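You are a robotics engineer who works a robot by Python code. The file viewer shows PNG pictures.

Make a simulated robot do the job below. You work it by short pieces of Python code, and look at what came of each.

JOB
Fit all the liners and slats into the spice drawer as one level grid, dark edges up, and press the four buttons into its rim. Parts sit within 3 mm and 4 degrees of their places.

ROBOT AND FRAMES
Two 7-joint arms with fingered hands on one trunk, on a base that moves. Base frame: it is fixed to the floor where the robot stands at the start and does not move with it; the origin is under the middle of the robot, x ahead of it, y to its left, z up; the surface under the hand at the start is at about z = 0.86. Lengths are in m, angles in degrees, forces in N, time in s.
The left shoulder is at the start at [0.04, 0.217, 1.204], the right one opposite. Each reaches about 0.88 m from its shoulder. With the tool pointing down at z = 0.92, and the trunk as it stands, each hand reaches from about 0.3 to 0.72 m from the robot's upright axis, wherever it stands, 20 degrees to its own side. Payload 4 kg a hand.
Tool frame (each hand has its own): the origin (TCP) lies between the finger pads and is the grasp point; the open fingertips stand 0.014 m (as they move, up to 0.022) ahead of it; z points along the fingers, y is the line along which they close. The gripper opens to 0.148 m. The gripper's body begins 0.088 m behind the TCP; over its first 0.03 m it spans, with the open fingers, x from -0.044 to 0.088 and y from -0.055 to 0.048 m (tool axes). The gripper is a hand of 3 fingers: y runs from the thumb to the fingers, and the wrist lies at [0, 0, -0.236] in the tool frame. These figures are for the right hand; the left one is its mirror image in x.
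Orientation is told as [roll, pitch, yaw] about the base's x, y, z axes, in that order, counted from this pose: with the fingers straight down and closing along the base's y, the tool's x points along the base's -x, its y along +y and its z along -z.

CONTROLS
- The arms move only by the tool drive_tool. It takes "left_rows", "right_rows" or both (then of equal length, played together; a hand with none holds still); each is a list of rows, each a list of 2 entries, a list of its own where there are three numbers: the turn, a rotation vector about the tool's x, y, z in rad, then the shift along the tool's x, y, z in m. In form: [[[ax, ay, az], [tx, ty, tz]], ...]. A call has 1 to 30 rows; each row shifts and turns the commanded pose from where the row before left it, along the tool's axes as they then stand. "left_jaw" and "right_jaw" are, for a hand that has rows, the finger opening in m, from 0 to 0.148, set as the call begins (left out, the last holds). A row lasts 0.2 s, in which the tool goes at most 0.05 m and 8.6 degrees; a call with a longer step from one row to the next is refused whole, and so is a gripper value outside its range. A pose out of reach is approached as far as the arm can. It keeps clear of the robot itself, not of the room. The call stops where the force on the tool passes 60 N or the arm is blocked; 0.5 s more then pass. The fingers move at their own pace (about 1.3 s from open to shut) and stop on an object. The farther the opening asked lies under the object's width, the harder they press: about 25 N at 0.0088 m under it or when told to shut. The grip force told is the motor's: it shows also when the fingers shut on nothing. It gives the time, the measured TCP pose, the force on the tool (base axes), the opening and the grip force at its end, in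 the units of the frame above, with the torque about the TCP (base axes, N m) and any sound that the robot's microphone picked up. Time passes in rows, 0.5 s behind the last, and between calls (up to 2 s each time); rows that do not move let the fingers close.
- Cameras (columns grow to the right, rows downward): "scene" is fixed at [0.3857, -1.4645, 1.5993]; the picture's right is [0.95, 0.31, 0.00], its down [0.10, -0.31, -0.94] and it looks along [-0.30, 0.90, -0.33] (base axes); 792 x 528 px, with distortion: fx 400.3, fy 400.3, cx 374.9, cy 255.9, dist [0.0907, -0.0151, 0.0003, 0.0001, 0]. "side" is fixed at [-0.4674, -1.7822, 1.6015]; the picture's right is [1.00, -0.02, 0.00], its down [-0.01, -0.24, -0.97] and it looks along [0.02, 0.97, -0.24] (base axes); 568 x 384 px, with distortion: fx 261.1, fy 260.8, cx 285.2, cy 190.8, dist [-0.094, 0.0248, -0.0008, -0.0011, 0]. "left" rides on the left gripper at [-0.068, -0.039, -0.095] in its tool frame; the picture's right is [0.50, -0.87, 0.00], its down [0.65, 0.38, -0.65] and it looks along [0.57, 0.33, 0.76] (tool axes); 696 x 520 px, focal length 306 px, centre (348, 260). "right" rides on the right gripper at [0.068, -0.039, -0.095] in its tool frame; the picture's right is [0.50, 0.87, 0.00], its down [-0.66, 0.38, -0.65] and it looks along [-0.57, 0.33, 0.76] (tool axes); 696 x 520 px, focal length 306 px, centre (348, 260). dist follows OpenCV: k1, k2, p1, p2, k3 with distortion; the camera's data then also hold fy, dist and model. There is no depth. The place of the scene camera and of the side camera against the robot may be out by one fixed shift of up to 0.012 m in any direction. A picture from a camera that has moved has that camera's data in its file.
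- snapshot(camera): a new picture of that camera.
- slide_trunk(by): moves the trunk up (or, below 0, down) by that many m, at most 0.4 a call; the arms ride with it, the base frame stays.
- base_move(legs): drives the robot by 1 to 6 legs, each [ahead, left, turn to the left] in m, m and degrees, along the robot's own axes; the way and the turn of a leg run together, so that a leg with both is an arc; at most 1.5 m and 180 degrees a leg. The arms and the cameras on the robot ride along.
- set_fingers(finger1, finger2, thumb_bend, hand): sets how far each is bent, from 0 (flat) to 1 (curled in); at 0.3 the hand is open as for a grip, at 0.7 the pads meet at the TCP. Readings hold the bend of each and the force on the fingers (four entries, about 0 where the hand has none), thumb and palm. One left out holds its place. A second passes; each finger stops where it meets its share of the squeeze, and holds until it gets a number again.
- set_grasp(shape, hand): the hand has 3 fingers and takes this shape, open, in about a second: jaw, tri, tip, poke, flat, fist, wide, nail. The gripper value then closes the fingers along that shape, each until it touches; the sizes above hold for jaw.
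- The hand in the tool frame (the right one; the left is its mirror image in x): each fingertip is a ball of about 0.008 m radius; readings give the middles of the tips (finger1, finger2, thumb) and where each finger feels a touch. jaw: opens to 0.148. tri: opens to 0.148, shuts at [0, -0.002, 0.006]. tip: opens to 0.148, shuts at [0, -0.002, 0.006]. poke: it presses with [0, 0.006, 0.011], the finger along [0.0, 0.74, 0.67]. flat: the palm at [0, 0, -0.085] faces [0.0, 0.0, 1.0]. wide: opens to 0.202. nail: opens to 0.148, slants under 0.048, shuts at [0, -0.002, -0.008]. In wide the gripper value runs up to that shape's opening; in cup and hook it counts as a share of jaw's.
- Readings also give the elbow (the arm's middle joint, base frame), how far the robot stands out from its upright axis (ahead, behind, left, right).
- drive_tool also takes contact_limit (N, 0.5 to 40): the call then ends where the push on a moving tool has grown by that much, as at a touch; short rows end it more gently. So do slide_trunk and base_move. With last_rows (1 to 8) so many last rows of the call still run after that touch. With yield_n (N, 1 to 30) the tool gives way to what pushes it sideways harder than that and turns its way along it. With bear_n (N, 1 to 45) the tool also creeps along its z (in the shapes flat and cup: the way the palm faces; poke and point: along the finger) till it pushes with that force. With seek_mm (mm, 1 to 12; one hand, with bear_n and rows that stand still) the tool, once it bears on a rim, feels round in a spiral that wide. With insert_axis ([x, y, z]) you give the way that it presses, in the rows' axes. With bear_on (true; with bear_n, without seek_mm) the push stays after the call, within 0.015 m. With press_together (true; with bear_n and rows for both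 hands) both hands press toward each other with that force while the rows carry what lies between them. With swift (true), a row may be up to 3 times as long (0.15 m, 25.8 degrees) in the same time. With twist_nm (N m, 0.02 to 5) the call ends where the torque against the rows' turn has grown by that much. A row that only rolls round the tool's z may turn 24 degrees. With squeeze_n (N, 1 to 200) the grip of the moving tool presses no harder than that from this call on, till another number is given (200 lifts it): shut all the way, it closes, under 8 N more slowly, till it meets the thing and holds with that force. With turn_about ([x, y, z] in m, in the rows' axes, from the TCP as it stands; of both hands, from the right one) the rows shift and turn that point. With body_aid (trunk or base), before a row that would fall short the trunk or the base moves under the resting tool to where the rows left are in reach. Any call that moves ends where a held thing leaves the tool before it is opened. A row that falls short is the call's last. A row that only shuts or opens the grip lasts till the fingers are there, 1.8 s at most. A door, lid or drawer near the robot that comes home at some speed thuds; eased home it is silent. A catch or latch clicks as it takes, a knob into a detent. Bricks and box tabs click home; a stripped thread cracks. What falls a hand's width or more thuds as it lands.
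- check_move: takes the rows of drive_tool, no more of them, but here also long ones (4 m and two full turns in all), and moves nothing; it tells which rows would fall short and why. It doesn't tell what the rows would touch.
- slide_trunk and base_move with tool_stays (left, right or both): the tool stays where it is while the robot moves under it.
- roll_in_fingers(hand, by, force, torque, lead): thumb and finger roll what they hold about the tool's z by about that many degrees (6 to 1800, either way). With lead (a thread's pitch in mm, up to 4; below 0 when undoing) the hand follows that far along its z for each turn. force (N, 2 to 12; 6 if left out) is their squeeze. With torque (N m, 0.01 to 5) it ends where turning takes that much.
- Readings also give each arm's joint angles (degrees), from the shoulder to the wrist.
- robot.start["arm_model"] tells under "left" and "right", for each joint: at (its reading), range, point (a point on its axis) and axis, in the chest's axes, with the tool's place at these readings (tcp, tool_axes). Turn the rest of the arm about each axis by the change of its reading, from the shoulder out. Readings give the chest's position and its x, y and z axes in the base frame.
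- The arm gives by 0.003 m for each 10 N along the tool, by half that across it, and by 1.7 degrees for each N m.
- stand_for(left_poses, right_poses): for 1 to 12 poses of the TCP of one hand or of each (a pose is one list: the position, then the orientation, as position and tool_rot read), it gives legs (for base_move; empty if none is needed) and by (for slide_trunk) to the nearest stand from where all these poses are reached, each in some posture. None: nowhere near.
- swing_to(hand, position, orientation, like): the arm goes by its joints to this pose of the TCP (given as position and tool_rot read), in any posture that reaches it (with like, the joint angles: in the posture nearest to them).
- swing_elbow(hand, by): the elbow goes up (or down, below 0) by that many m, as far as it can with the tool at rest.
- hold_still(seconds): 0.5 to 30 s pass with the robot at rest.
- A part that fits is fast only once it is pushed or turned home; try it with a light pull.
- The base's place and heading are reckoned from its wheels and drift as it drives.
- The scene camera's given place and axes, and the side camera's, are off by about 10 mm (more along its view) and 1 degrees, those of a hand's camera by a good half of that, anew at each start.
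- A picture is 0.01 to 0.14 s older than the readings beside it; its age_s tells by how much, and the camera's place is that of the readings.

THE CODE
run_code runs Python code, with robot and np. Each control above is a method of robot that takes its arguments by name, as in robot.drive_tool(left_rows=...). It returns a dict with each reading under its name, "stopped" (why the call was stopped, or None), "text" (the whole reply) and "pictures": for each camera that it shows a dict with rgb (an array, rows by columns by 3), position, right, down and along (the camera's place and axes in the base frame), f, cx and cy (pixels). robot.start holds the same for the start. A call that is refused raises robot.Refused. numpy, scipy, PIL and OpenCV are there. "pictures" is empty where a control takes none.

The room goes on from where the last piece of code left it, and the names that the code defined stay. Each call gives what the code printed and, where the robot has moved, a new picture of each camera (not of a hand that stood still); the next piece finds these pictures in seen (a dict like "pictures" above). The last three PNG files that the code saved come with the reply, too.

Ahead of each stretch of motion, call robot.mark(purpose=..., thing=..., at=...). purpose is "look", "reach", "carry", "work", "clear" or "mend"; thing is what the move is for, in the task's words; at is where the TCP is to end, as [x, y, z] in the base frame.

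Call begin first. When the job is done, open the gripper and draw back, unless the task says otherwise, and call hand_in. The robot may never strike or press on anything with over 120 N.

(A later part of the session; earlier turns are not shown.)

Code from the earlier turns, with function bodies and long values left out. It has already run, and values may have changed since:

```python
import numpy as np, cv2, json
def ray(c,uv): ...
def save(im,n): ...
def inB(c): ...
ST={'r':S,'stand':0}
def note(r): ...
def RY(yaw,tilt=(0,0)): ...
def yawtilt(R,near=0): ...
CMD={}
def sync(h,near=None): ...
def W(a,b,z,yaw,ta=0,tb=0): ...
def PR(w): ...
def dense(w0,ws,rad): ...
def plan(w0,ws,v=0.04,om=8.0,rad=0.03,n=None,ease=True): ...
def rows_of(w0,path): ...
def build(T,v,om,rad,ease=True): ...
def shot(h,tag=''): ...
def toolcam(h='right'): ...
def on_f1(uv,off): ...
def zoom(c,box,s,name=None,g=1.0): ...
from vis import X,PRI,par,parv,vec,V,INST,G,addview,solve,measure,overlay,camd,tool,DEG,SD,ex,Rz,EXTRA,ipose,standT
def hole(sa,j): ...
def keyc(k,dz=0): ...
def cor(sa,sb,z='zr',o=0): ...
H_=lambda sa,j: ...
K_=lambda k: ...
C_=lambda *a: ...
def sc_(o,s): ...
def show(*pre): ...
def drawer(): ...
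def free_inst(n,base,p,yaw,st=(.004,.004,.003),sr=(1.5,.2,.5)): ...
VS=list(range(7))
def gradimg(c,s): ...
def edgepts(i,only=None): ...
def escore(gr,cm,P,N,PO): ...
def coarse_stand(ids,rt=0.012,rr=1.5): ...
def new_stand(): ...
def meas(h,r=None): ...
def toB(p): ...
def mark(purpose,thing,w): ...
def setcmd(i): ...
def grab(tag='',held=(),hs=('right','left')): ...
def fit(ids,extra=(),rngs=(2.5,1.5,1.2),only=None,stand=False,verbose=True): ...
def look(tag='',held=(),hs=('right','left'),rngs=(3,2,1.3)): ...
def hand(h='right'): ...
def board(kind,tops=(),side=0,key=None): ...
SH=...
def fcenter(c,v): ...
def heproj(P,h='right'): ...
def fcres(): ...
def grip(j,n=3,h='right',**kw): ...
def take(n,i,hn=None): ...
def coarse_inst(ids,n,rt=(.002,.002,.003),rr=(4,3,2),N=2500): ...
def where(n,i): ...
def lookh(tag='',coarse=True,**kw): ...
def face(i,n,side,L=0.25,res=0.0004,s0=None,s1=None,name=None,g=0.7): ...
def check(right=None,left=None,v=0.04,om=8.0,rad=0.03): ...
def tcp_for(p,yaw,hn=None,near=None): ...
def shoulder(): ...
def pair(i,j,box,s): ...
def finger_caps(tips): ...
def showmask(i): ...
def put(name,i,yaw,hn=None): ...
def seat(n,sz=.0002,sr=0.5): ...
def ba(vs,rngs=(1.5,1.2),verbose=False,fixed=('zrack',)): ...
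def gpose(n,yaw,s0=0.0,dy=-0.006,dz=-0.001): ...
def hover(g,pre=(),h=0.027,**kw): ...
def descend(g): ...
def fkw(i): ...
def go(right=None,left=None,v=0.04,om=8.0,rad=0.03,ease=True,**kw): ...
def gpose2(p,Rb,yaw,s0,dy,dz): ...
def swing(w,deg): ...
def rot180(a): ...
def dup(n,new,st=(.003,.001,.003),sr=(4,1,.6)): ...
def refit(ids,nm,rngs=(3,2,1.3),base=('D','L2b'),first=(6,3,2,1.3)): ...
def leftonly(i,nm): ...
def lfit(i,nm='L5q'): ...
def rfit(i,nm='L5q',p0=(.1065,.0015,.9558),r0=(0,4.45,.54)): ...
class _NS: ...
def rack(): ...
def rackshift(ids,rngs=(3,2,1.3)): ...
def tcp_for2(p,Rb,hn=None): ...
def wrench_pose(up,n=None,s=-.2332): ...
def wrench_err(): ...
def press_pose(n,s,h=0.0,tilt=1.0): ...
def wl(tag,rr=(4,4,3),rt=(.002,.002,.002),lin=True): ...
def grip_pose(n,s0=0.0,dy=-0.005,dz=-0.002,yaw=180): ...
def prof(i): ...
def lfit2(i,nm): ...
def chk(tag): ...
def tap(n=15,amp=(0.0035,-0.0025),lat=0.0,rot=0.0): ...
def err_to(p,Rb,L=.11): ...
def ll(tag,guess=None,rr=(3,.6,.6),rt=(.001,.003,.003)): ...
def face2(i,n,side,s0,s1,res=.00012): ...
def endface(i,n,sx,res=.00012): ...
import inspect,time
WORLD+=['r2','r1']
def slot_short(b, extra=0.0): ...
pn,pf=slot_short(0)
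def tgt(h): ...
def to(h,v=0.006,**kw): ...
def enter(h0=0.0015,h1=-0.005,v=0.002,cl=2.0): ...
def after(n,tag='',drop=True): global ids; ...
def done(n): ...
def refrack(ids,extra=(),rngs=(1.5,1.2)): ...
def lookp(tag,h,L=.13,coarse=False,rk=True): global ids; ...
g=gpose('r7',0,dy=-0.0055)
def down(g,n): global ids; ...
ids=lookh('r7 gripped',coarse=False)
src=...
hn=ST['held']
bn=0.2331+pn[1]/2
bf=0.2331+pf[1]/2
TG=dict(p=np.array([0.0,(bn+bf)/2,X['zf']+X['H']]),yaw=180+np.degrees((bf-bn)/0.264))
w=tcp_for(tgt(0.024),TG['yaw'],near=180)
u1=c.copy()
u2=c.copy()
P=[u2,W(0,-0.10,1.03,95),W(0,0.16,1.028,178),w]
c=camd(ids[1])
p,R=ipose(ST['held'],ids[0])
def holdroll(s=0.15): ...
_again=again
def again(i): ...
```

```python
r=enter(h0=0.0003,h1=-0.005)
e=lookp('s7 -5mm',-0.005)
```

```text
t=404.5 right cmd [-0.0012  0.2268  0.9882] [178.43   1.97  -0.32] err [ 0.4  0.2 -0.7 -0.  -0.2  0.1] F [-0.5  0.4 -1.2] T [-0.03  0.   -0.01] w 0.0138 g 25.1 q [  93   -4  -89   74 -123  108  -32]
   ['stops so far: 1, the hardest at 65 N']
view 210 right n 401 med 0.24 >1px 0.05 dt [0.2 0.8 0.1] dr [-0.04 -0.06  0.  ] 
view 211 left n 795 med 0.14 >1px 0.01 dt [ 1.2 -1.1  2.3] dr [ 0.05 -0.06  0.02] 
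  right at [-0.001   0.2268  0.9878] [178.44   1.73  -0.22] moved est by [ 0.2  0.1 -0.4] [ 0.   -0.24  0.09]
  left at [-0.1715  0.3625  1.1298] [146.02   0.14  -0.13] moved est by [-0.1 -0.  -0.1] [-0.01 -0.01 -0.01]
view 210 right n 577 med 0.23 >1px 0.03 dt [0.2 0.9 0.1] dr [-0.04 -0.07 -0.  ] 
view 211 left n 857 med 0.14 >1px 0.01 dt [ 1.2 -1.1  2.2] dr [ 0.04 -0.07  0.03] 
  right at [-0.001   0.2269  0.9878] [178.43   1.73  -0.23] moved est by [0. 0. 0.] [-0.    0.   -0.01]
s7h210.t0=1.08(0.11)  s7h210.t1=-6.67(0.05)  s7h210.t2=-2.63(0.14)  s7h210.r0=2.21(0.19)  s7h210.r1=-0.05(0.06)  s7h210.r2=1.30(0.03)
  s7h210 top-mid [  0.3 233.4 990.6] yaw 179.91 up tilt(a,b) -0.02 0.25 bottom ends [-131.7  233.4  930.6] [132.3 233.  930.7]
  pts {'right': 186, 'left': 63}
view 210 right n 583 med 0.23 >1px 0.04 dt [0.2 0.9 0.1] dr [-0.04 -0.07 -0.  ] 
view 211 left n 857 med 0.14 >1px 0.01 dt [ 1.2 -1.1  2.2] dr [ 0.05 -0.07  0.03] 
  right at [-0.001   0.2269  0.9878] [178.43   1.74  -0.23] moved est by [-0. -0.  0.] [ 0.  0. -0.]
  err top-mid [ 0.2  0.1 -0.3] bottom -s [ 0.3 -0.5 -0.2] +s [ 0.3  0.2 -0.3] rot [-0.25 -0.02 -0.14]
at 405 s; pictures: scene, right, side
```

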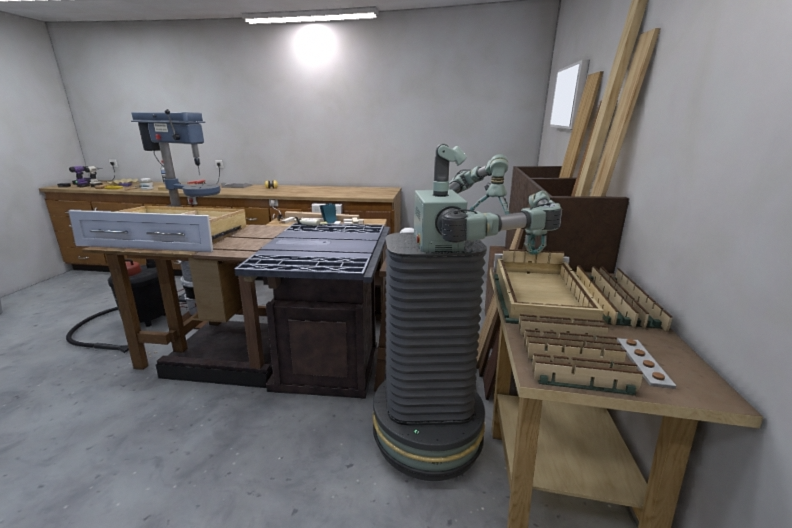

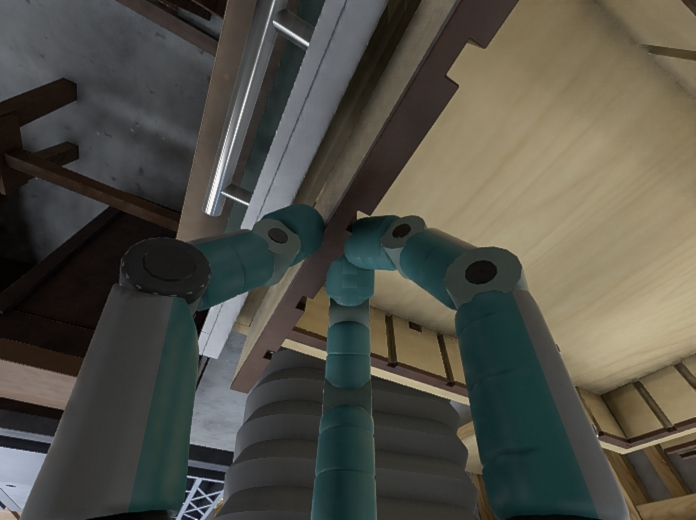

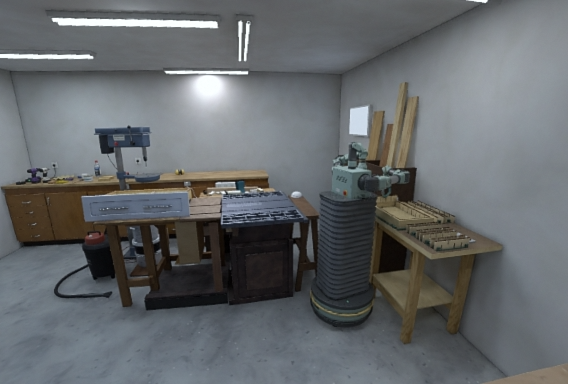

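```python
r=to(-0.024,v=0.005,contact_limit=3)
e=lookp('s7 -24mm',-0.024)
save(zoom(V[ids[1]],(380,240,520,360),8,g=0.8),'b.png')
```

```text
t=406.1 right cmd [-0.0012  0.2268  0.9691] [178.58   1.99  -0.21] err [-0.4  0.7  0.2 -0.2  0.2  0.2] F [-0.2 -1.  -1.4] T [-0.03 -0.01 -0.02] w 0.0138 g 24.9 q [  91   -4  -90   75 -124  106  -31]
   ['stops so far: 1, the hardest at 65 N']
view 212 right n 374 med 0.23 >1px 0.04 dt [-0.4  0.6  0.7] dr [-0.04 -0.    0.03] 
view 213 left n 759 med 0.14 >1px 0.01 dt [ 1.4 -1.   2.4] dr [ 0.05 -0.05  0.03] 
  right at [-0.0011  0.2269  0.97  ] [178.42   2.14  -0.09] moved est by [0.1 0.2 1. ] [-0.15  0.16  0.12]
  left at [-0.1714  0.3624  1.13  ] [146.02   0.15  -0.11] moved est by [ 0.1 -0.2  0.2] [-0.01  0.01  0.01]
view 212 right n 551 med 0.19 >1px 0.03 dt [-0.2  0.6  0.8] dr [-0.03  0.    0.  ] 
view 213 left n 821 med 0.14 >1px 0.01 dt [ 1.3 -1.1  2.4] dr [ 0.05 -0.05  0.04] 
  right at [-0.0009  0.2269  0.9701] [178.4    2.15  -0.09] moved est by [0.2 0.  0.1] [-0.03  0.01  0.  ]
s7h212.t0=0.93(0.12)  s7h212.t1=-6.60(0.06)  s7h212.t2=-2.40(0.16)  s7h212.r0=2.23(0.19)  s7h212.r1=-0.14(0.07)  s7h212.r2=1.29(0.03)
  s7h212 top-mid [  0.2 233.4 972.8] yaw 179.87 up tilt(a,b) 0.22 -0.14 bottom ends [-132.   233.9  913.3] [132.  233.3 912.3]
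  pts {'right': 187, 'left': 61}
view 212 right n 560 med 0.20 >1px 0.04 dt [-0.2  0.6  0.8] dr [-0.03  0.    0.  ] 
view 213 left n 820 med 0.14 >1px 0.01 dt [ 1.3 -1.1  2.4] dr [ 0.05 -0.05  0.04] 
  right at [-0.0009  0.2269  0.9701] [178.4    2.16  -0.09] moved est by [ 0. -0.  0.] [0. 0. 0.]
  err top-mid [0.2 0.1 0.8] bottom -s [-0.  -0.2  0.3] +s [-0.   0.7  1.4] rot [ 0.15  0.23 -0.19]
at 406 s; pictures: scene, right, side, b.png
```

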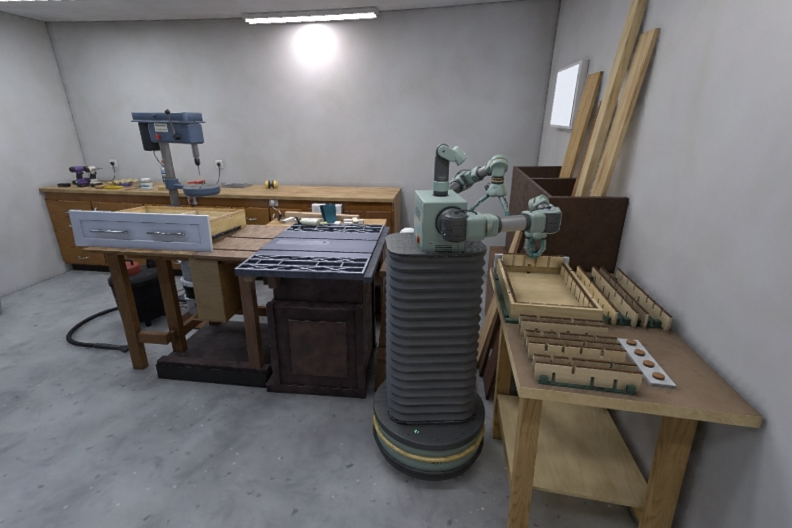

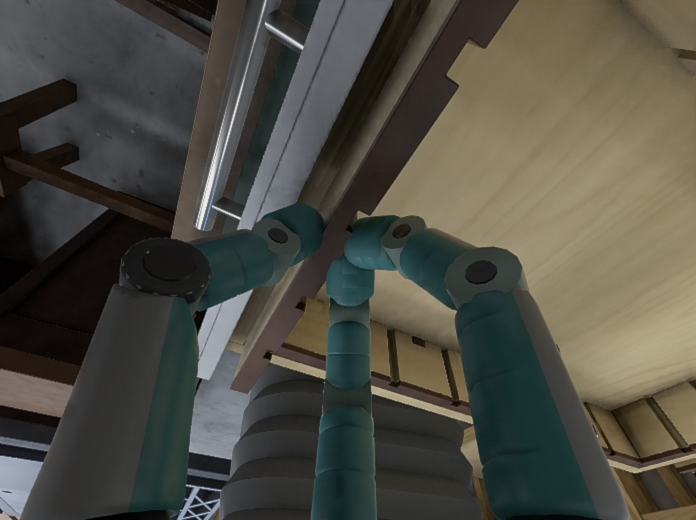

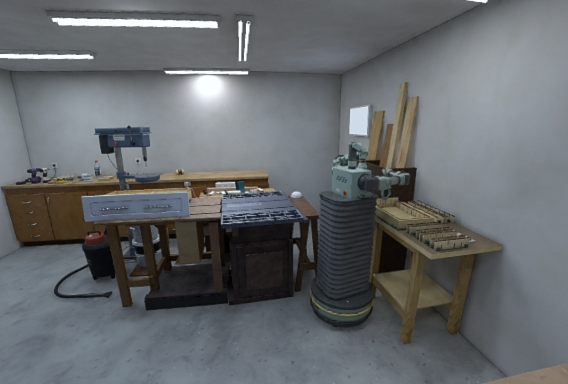

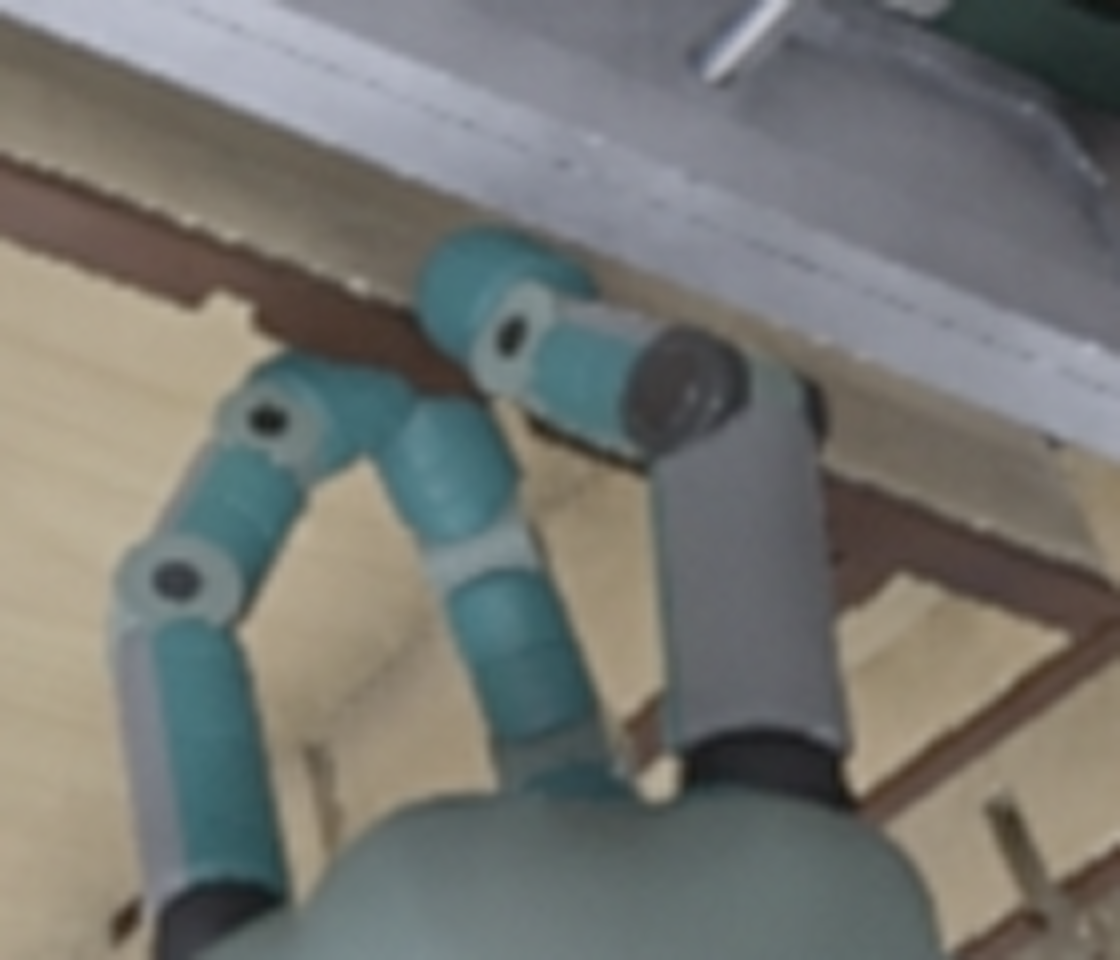

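```python
mark('clear','second short liner',CMD['right'][:3])
put('s7b',ids[0],180); ST['roll']=None
r=grip(0.022); print([l for l in r['text'].split('\n') if 'sound' in l or 'heard' in l])
def after(n,tag='',z=None):
    global ids
    ids=grab(tag); W0=[k for k in WORLD if k!=n]
    X[n+'.t2']=X['zf']+X['H'] if z is None else z; X[n+'.r1']=0; X[n+'.r0']=0
    PRI[n+'.t2']=(X[n+'.t2'],.003); PRI[n+'.r1']=(0,1*DEG); PRI[n+'.r0']=(0,.5*DEG)
    fit(ids,only=W0,rngs=(3,2,1.3))
    for i in ids: setcmd(i)
    VS.extend(ids)
    fit(ids,extra=[n],rngs=(3,2,1.5,1.2)); where(n,ids[0]); print('  pts',{V[i]['hand']:len(V[i]['obs'].get(n,[[]])[0]) for i in ids})
after('s7b')
save(overlay(ids[0]),'a.png'); save(overlay(ids[1],(260,100,620,380),4),'b.png')
```

```text
t=407.5 None F [-0.4  0.2 -0.3] T [-0.01 -0.01  0.  ]
  tips [[15.7, 9.0, 5.7], [-15.9, 10.5, 6.6], [-1.5, -19.2, 6.0]] ff [0.1, 0.0, 0.0, 0.0, 0.1, 0.0] w 0.0213 g 0.1 []
[]
view 214 right n 428 med 0.15 >1px 0.05 dt [0.6 0.8 1.3] dr [0.09 0.06 0.16] 
view 215 left n 775 med 0.16 >1px 0.01 dt [ 1.5 -0.9  2.5] dr [ 0.05 -0.04  0.01] 
  right at [-0.0011  0.2275  0.97  ] [178.53   2.18  -0.02] moved est by [-0.2  0.6 -0.1] [0.13 0.02 0.06]
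  left at [-0.1714  0.3627  1.1299] [146.02   0.14  -0.11] moved est by [ 0.1  0.3 -0. ] [-0.   -0.01  0.01]
view 214 right n 536 med 0.16 >1px 0.02 dt [0.8 0.8 1.5] dr [0.11 0.04 0.14] 
view 215 left n 801 med 0.16 >1px 0.01 dt [ 1.4 -0.9  2.5] dr [ 0.05 -0.04  0.02] 
  s7b top-mid [ -0.4 233.1 933.6] yaw 179.75 up tilt(a,b) 0.73 0.38 bottom ends [-133.1  233.3  875.3] [130.8 232.1 871.9]
  pts {'right': 119, 'left': 26}
at 408 s; pictures: scene, right, side, a.png, b.png
```

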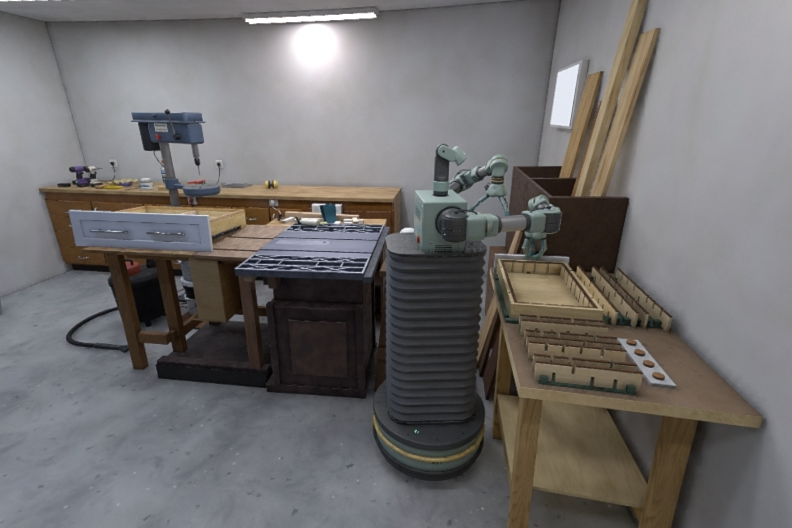

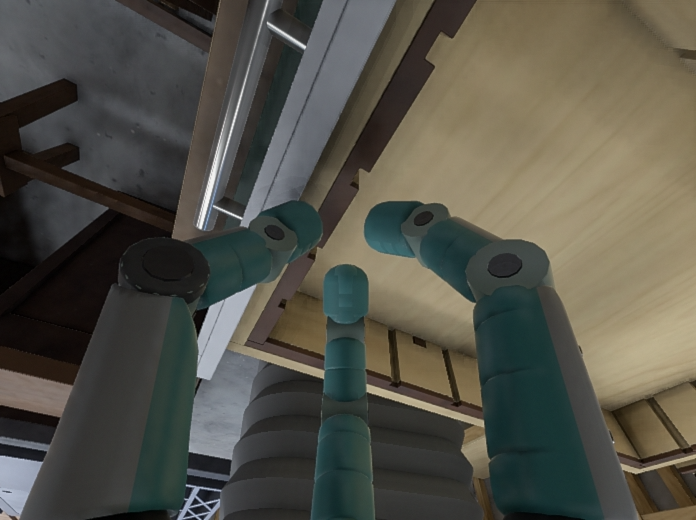

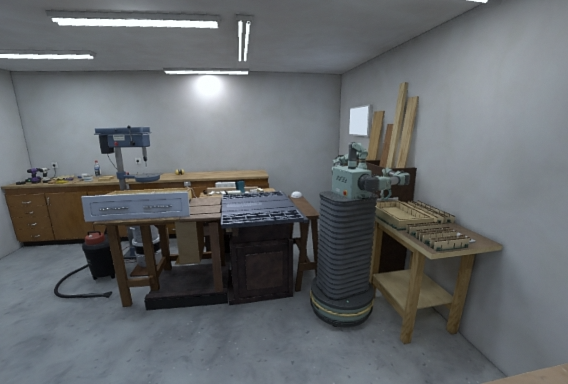

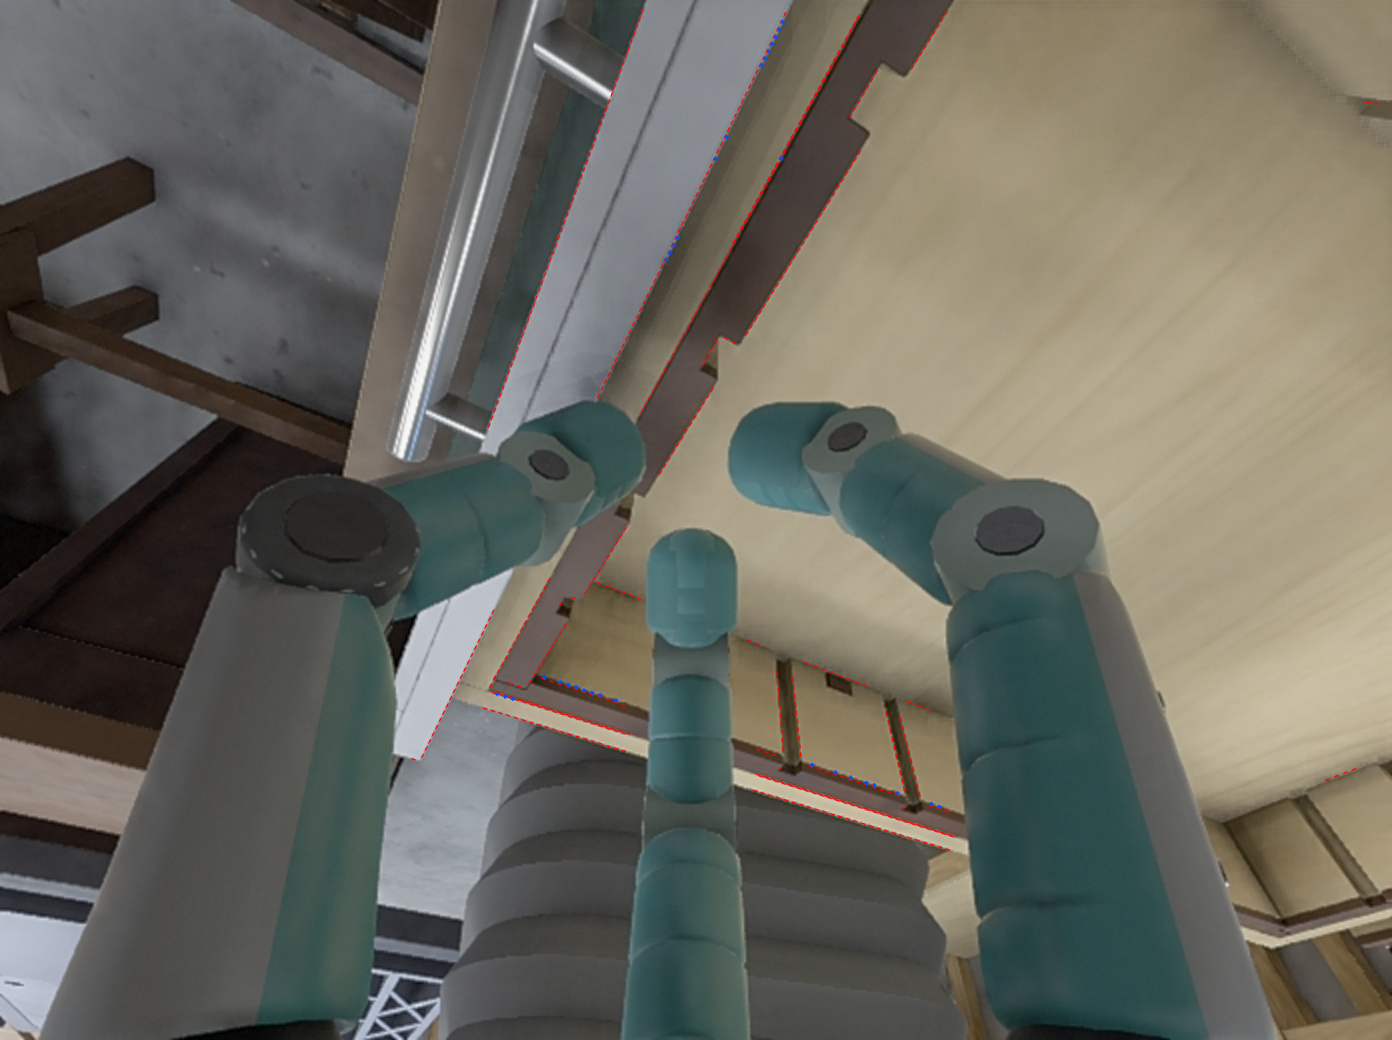

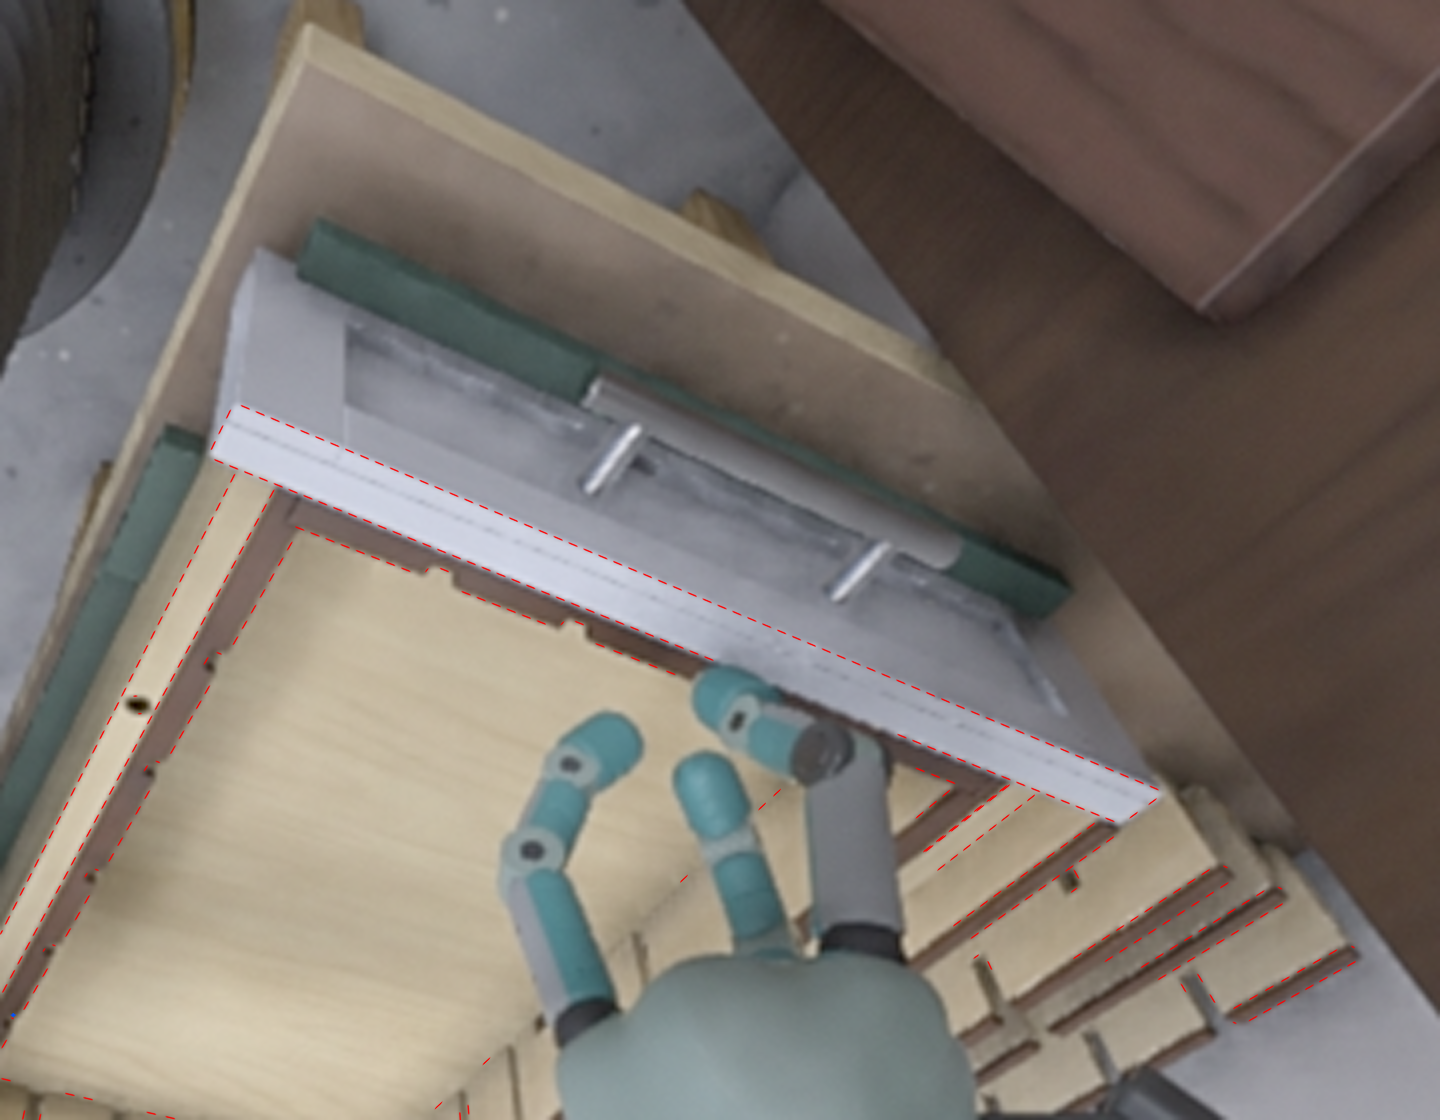

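```python
done('s7b')
def reach_to(n,yaw,thing,dy=-0.005,via=None,z=0.98,v=0.045,**kw):
    global g,ids
    g=gpose(n,yaw,dy=dy); mark('reach',thing,g[:3]); c=CMD['right'].copy(); hv=g.copy(); hv[2]+=0.022
    u=c.copy(); u[2]=max(z,c[2]+0.012); u[4:]*=0.7
    a=g.copy(); a[2]=z-0.008
    r=go(right=[u]+list(via or [])+[a,hv],v=v,om=8,rad=0.015,still=1,**kw)
    ids=look(n+' hover'); refrack(ids); where(n,ids[0]); g=gpose(n,yaw,dy=dy); print('g',g)
reach_to('r4',180,'short slat',z=0.985)
save(overlay(ids[0]),'a.png')
```

```text
view 214 right n 537 med 0.19 >1px 0.03 dt [0.5 0.8 1.3] dr [0.09 0.03 0.17] 
view 215 left n 801 med 0.16 >1px 0.01 dt [ 1.5 -1.   2.5] dr [ 0.05 -0.04  0.01] 
  s7b top-mid [ -0.  233.4 935.3] yaw 179.76 up tilt(a,b) 0.01 0.07 bottom ends [-132.   233.9  875.3] [132.  232.8 875.2]
t=412.6 right cmd [-0.0004 -0.5043  0.9501] [180.   0.   0.] err [-2.6 -0.3 -0.1 -0.1  0.1 -0.2] F [0.1 0.5 0.4] T [-0.02  0.    0.01] w 0.0217 g 0.1 q [  94   93  -97   97 -124  105 -107]
   ['stops so far: 1, the hardest at 65 N']
view 216 right n 760 med 0.24 >1px 0.06 dt [-0.4  0.4 -0.6] dr [ 0.   -0.01  0.11] 
view 217 left n 1349 med 0.15 >1px 0.00 dt [ 0.2 -0.1  0.7] dr [0.06 0.07 0.  ] 
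  right at [-0.0033 -0.5038  0.9495] [179.93   0.14  -0.21] moved est by [-2.9  0.5 -0.6] [-0.07  0.14 -0.21]
  left at [-0.1709  0.3604  1.1305] [146.01   0.25  -0.08] moved est by [ 0.4 -2.3  0.6] [-0.01  0.11  0.03]
view 216 right n 752 med 0.15 >1px 0.01 dt [-0.3  0.3 -0.5] dr [ 0.07 -0.01  0.06] 
view 217 left n 1340 med 0.15 >1px 0.00 dt [ 0.2 -0.1  0.7] dr [ 0.06  0.07 -0.  ] 
  right at [-0.0032 -0.5039  0.9496] [179.88   0.2   -0.2 ] moved est by [ 0.1 -0.1  0.1] [-0.05  0.07  0.01]
  r4 top-mid [  -0.1 -499.4  929. ] yaw 179.90 up tilt(a,b) -0.00 0.05 bottom ends [-132.1 -499.2  868.9] [ 131.9 -499.7  869. ]
g [ -0.0001  -0.5044   0.928  180.       0.       0.    ]
at 413 s; pictures: scene, right, side, a.png
```

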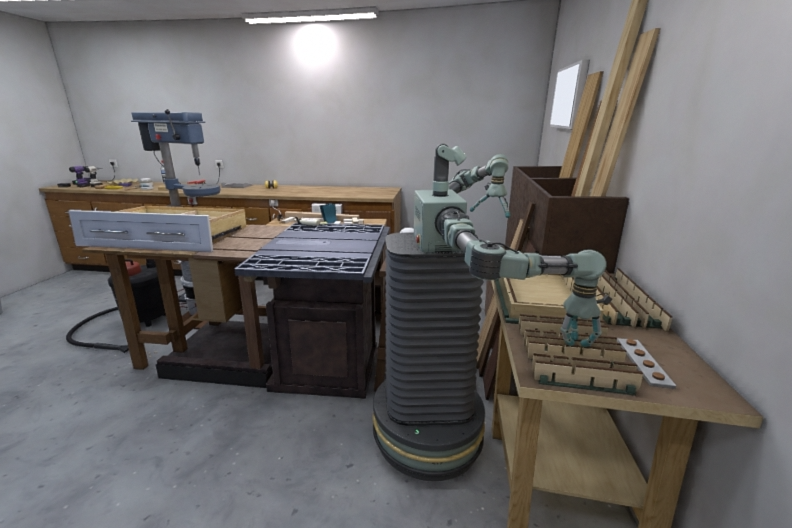

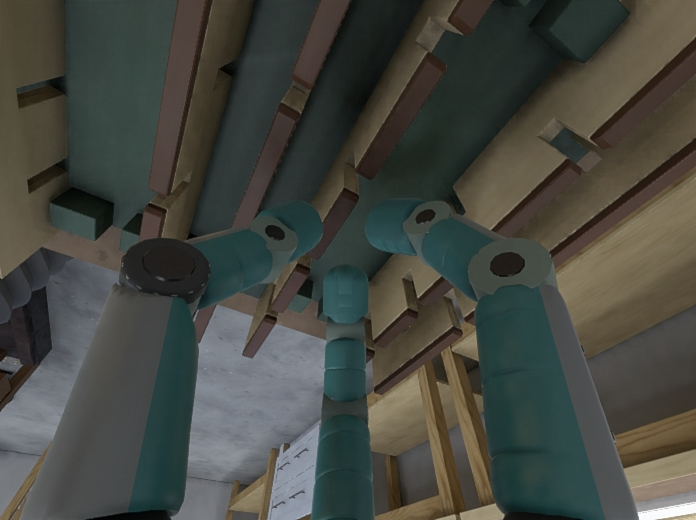

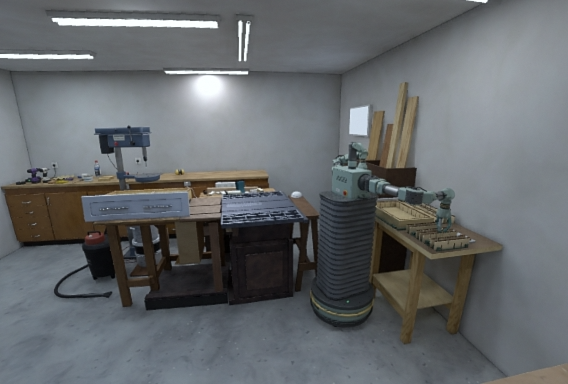

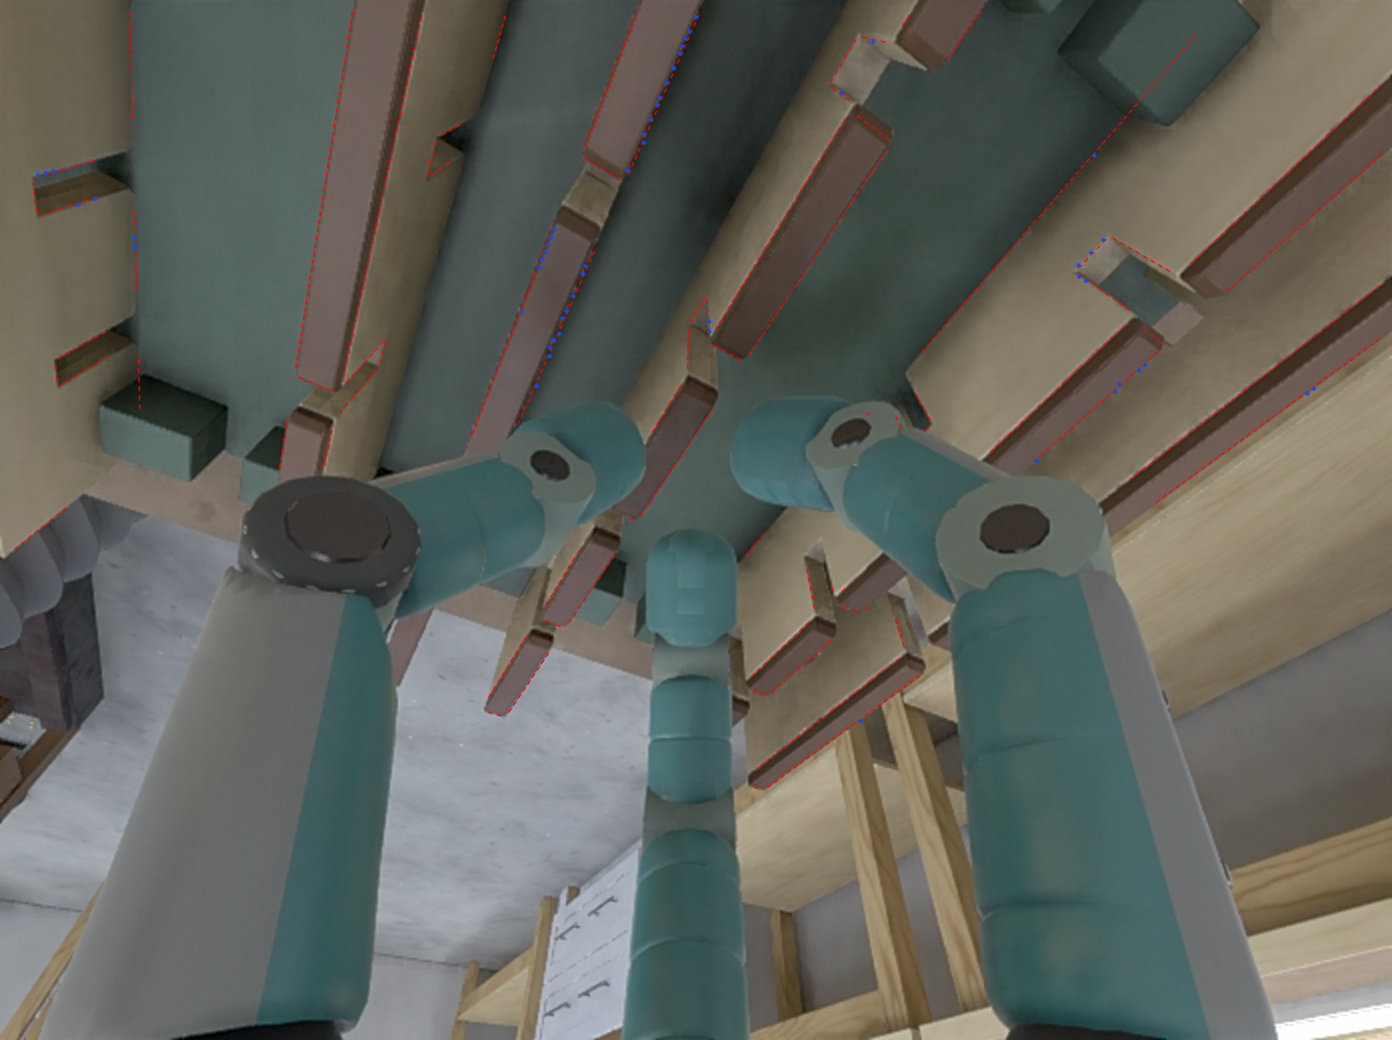

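```python
g=gpose('r4',180,s0=0.004,dy=-0.005,dz=-0.002); print(g)
down(g,'r4')
```

```text
[ -0.0041  -0.5044   0.927  180.       0.       0.    ]
t=414.3 right cmd [-0.0041 -0.5044  0.927 ] [180.   0.   0.] err [ 3.5 -0.6 -0.8 -0.2  0.1 -0.2] F [ 0.1 -0.3 -1. ] T [-0.   -0.03 -0.03] w 0.0217 g 0.1 q [  92   92  -99   96 -121   99 -104]
   ['stops so far: 1, the hardest at 65 N']
view 218 right n 751 med 0.20 >1px 0.05 dt [-0.5  0.1  0.2] dr [ 0.04 -0.07  0.03] 
view 219 left n 1335 med 0.14 >1px 0.00 dt [ 0.2 -0.   0.7] dr [ 0.06  0.07 -0.  ] 
  right at [-0.0011 -0.5054  0.9262] [179.83   0.15  -0.25] moved est by [ 3.  -1.  -0.8] [-0.17  0.15 -0.25]
  left at [-0.1709  0.3604  1.1305] [146.     0.25  -0.08] moved est by [ 0.1  0.  -0. ] [-0. -0.  0.]
view 218 right n 726 med 0.16 >1px 0.01 dt [-0.5  0.1  0.2] dr [ 0.05 -0.05  0.04] 
view 219 left n 1333 med 0.14 >1px 0.00 dt [ 0.2 -0.   0.7] dr [ 0.06  0.07 -0.  ] 
  right at [-0.0011 -0.5053  0.9261] [179.84   0.16  -0.23] moved est by [ 0.  0. -0.] [0.01 0.01 0.02]
board in tool [ 0.9 -5.9 -2.6]
  tips [[16.5, 8.4, 6.2], [-15.9, 10.5, 6.6], [-1.5, -19.2, 6.0]] ff [0.0, 0.0, 0.0, 0.1, 0.0, 0.0] w 0.0217 g 0.1 []
at 414 s; pictures: scene, right, side
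```

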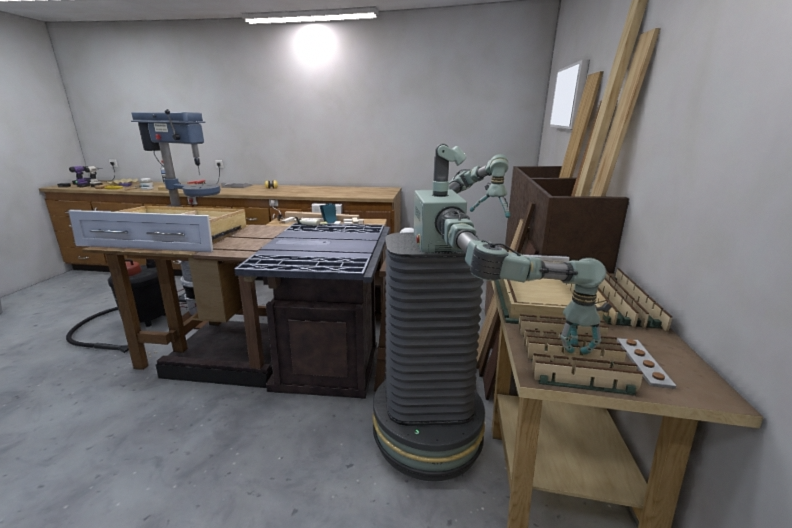

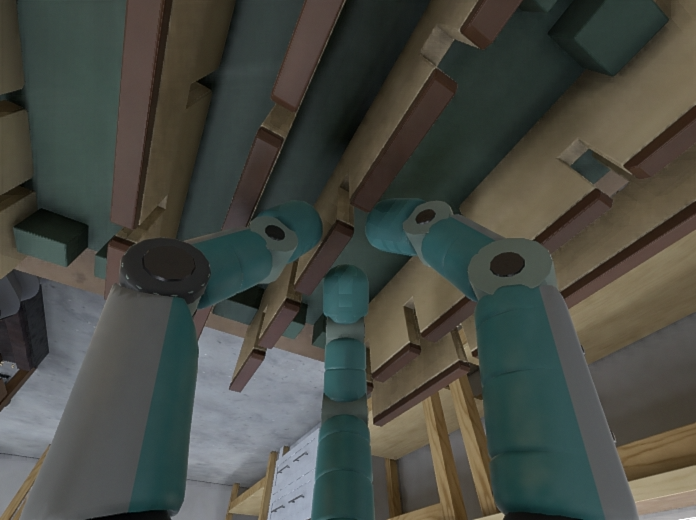

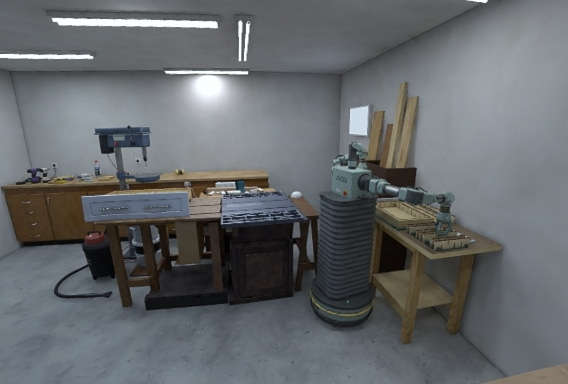

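```python
def set_short(j):
    global TG
    b=X['gb%d'%j]; i=VS[-1]
    e=[]
    for n in ('L2b','L5b'):
        p,R=ipose(n,i); e.append(p+R@[b,0,0])
    e.sort(key=lambda q:q[0]); bn,bf=e[0][1],e[1][1]
    TG=dict(p=np.array([-0.0002,(bn+bf)/2,X['zf']+X['H']]),yaw=180+np.degrees((bf-bn)/0.268)); print('target',TG,bn,bf)
def pick(n):
    global ids
    hn=take(n,ids[0],INST[n]['base']+'h%d'%ids[0]); ST['roll']=None
    r=grip(0.0); ids=lookh(n+' gripped',coarse=False)
def carry(thing,via=(),h=0.012,near=180,v=0.035,zc=0.006):
    global r
    w=tcp_for(tgt(h),TG['yaw'],near=near); mark('carry',thing,tcp_for(tgt(-0.04),TG['yaw'],near=near)[:3])
    c=CMD['right'].copy(); u1=c.copy(); u1[2]+=0.025
    r=go(right=[u1],v=0.01,contact_limit=8)
    if r['stopped']: return False
    u2=c.copy(); u2[2]=w[2]+zc; u3=w.copy(); u3[2]+=zc
    prev=(via[-1] if len(via) else u2); d=u3[:2]-prev[:2]; u3[:2]-=0.03*d/np.linalg.norm(d)
    r=go(right=[u2]+list(via)+[u3,w],v=v,om=7.5,rad=0.012,still=1); return True
pick('r4'); set_short(3)
if carry('short slat'):
    e=lookp('s4 above',0.012,coarse=True)
    save(overlay(ids[0]),'a.png'); save(overlay(ids[1],(200,180,560,460),4),'b.png')
```

```text
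t=415.9 None F [-0.   0.5  0.1] T [ 0.04  0.   -0.01]
  tips [[6.2, 5.7, 2.7], [-3.7, 4.8, 3.7], [0.0, -13.2, 5.2]] ff [0.0, 24.2, 0.0, 0.0, 23.4, 0.1] w 0.0105 g 24.8 [('right_touch', [None, [-0.0006, 0.0018, 0.0038], [0.0002, -0.0081, 0.0047]])]
view 220 right n 600 med 0.27 >1px 0.07 dt [-0.5  0.1  0.2] dr [ 0.12 -0.02  0.02] 
view 221 left n 1275 med 0.13 >1px 0.01 dt [ 0.2 -0.1  0.7] dr [0.07 0.08 0.  ] 
  right at [-0.0013 -0.5048  0.9257] [179.83   0.28  -0.17] moved est by [-0.1  0.5 -0.5] [-0.01  0.12  0.06]
  left at [-0.1708  0.3604  1.1305] [146.01   0.25  -0.06] moved est by [ 0.1 -0.   0. ] [0.01 0.   0.02]
view 220 right n 591 med 0.22 >1px 0.03 dt [-0.6  0.1  0.2] dr [ 0.09 -0.04  0.03] 
view 221 left n 1288 med 0.14 >1px 0.00 dt [ 0.2 -0.1  0.8] dr [0.07 0.08 0.  ] 
  right at [-0.0013 -0.5048  0.9256] [179.83   0.25  -0.19] moved est by [-0.  0. -0.] [ 0.01 -0.03 -0.01]
s4h220.t0=0.75(0.08)  s4h220.t1=-5.49(0.28)  s4h220.t2=-2.71(0.16)  s4h220.r0=-0.25(0.76)  s4h220.r1=1.04(0.10)  s4h220.r2=-0.15(0.12)
  s4h220 top-mid [  -0.5 -499.3  928.4] yaw 179.76 up tilt(a,b) -0.99 -0.27 bottom ends [-131.5 -498.5  866.1] [ 132.5 -499.6  870.7]
  pts {'right': 24, 'left': 16}
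target {'p': array([-0.0002, -0.0078,  0.9355]), 'yaw': np.float64(180.1151126801293)} -0.008064904884671112 -0.007526467349885309
t=417.5 right cmd [-0.0013 -0.5048  0.9506] [179.83   0.25  -0.19] err [-0.9  0.3  0.6  0.1 -0.6  0.3] F [ 1.   0.7 -1.1] T [-0.01 -0.04  0.02] w 0.0105 g 25.0 q [  93   93  -96   96 -124  106 -107]
   ['stops so far: 1, the hardest at 65 N']
t=422.7 right cmd [-0.001  -0.0133  1.0052] [180.18  -0.02   0.81] err [-2.2 -2.3 -2.4  0.2 -0.2  0.3] F [ 0.3  0.1 -0.7] T [-0.02  0.01 -0.02] w 0.0106 g 24.9 q [  93   33  -86  113 -123  115  -35]
   ['stops so far: 1, the hardest at 65 N']
view 222 right n 709 med 0.25 >1px 0.06 dt [-0.8  0.1  1.2] dr [-0.04  0.08  0.04] 
view 223 left n 1138 med 0.13 >1px 0.01 dt [ 1.3 -0.6  1.3] dr [ 0.06 -0.01 -0.01] 
  right at [-0.0042 -0.0152  1.0027] [180.35  -0.31   1.12] moved est by [-3.3 -1.9 -2.5] [ 0.18 -0.28  0.31]
  left at [-0.171   0.3621  1.1299] [146.01   0.17  -0.08] moved est by [-0.3  1.7 -0.6] [-0.   -0.09 -0.02]
  coarse s4h222 [-0.6 -0.3 -2.8] [ 0.43  2.65 -0.66] score 0.14
view 222 right n 717 med 0.24 >1px 0.03 dt [-0.8  0.1  1.2] dr [-0.03  0.08  0.04] 
view 223 left n 1161 med 0.14 >1px 0.01 dt [ 1.3 -0.6  1.3] dr [ 0.06 -0.01 -0.  ] 
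  right at [-0.0042 -0.0152  1.0028] [180.35  -0.3    1.12] moved est by [ 0. -0.  0.] [-0.  0.  0.]
s4h222.t0=1.49(0.14)  s4h222.t1=-6.01(0.12)  s4h222.t2=-0.68(0.22)  s4h222.r0=-0.68(0.36)  s4h222.r1=3.87(0.15)  s4h222.r2=-0.85(0.12)
  s4h222 top-mid [  -2.8   -9.2 1003.4] yaw 179.60 up tilt(a,b) -2.52 -0.15 bottom ends [-132.    -8.1  937.6] [131.7 -10.  949.2]
  pts {'right': 19, 'left': 29}
view 222 right n 734 med 0.22 >1px 0.06 dt [-0.8  0.   1.2] dr [-0.02  0.08  0.03] 
view 223 left n 1175 med 0.14 >1px 0.02 dt [ 1.3 -0.6  1.3] dr [ 0.06 -0.01 -0.01] 
  right at [-0.0042 -0.0153  1.0027] [180.34  -0.29   1.12] moved est by [ 0. -0. -0.] [-0.01  0.01  0.  ]
  err top-mid [-2.5 -1.4 -4.5] bottom -s [-0.1 -2.3  1.1] +s [  0.2   0.4 -10. ] rot [ 0.49 -2.46 -0.57]
at 423 s; pictures: scene, right, side, a.png, b.png
```

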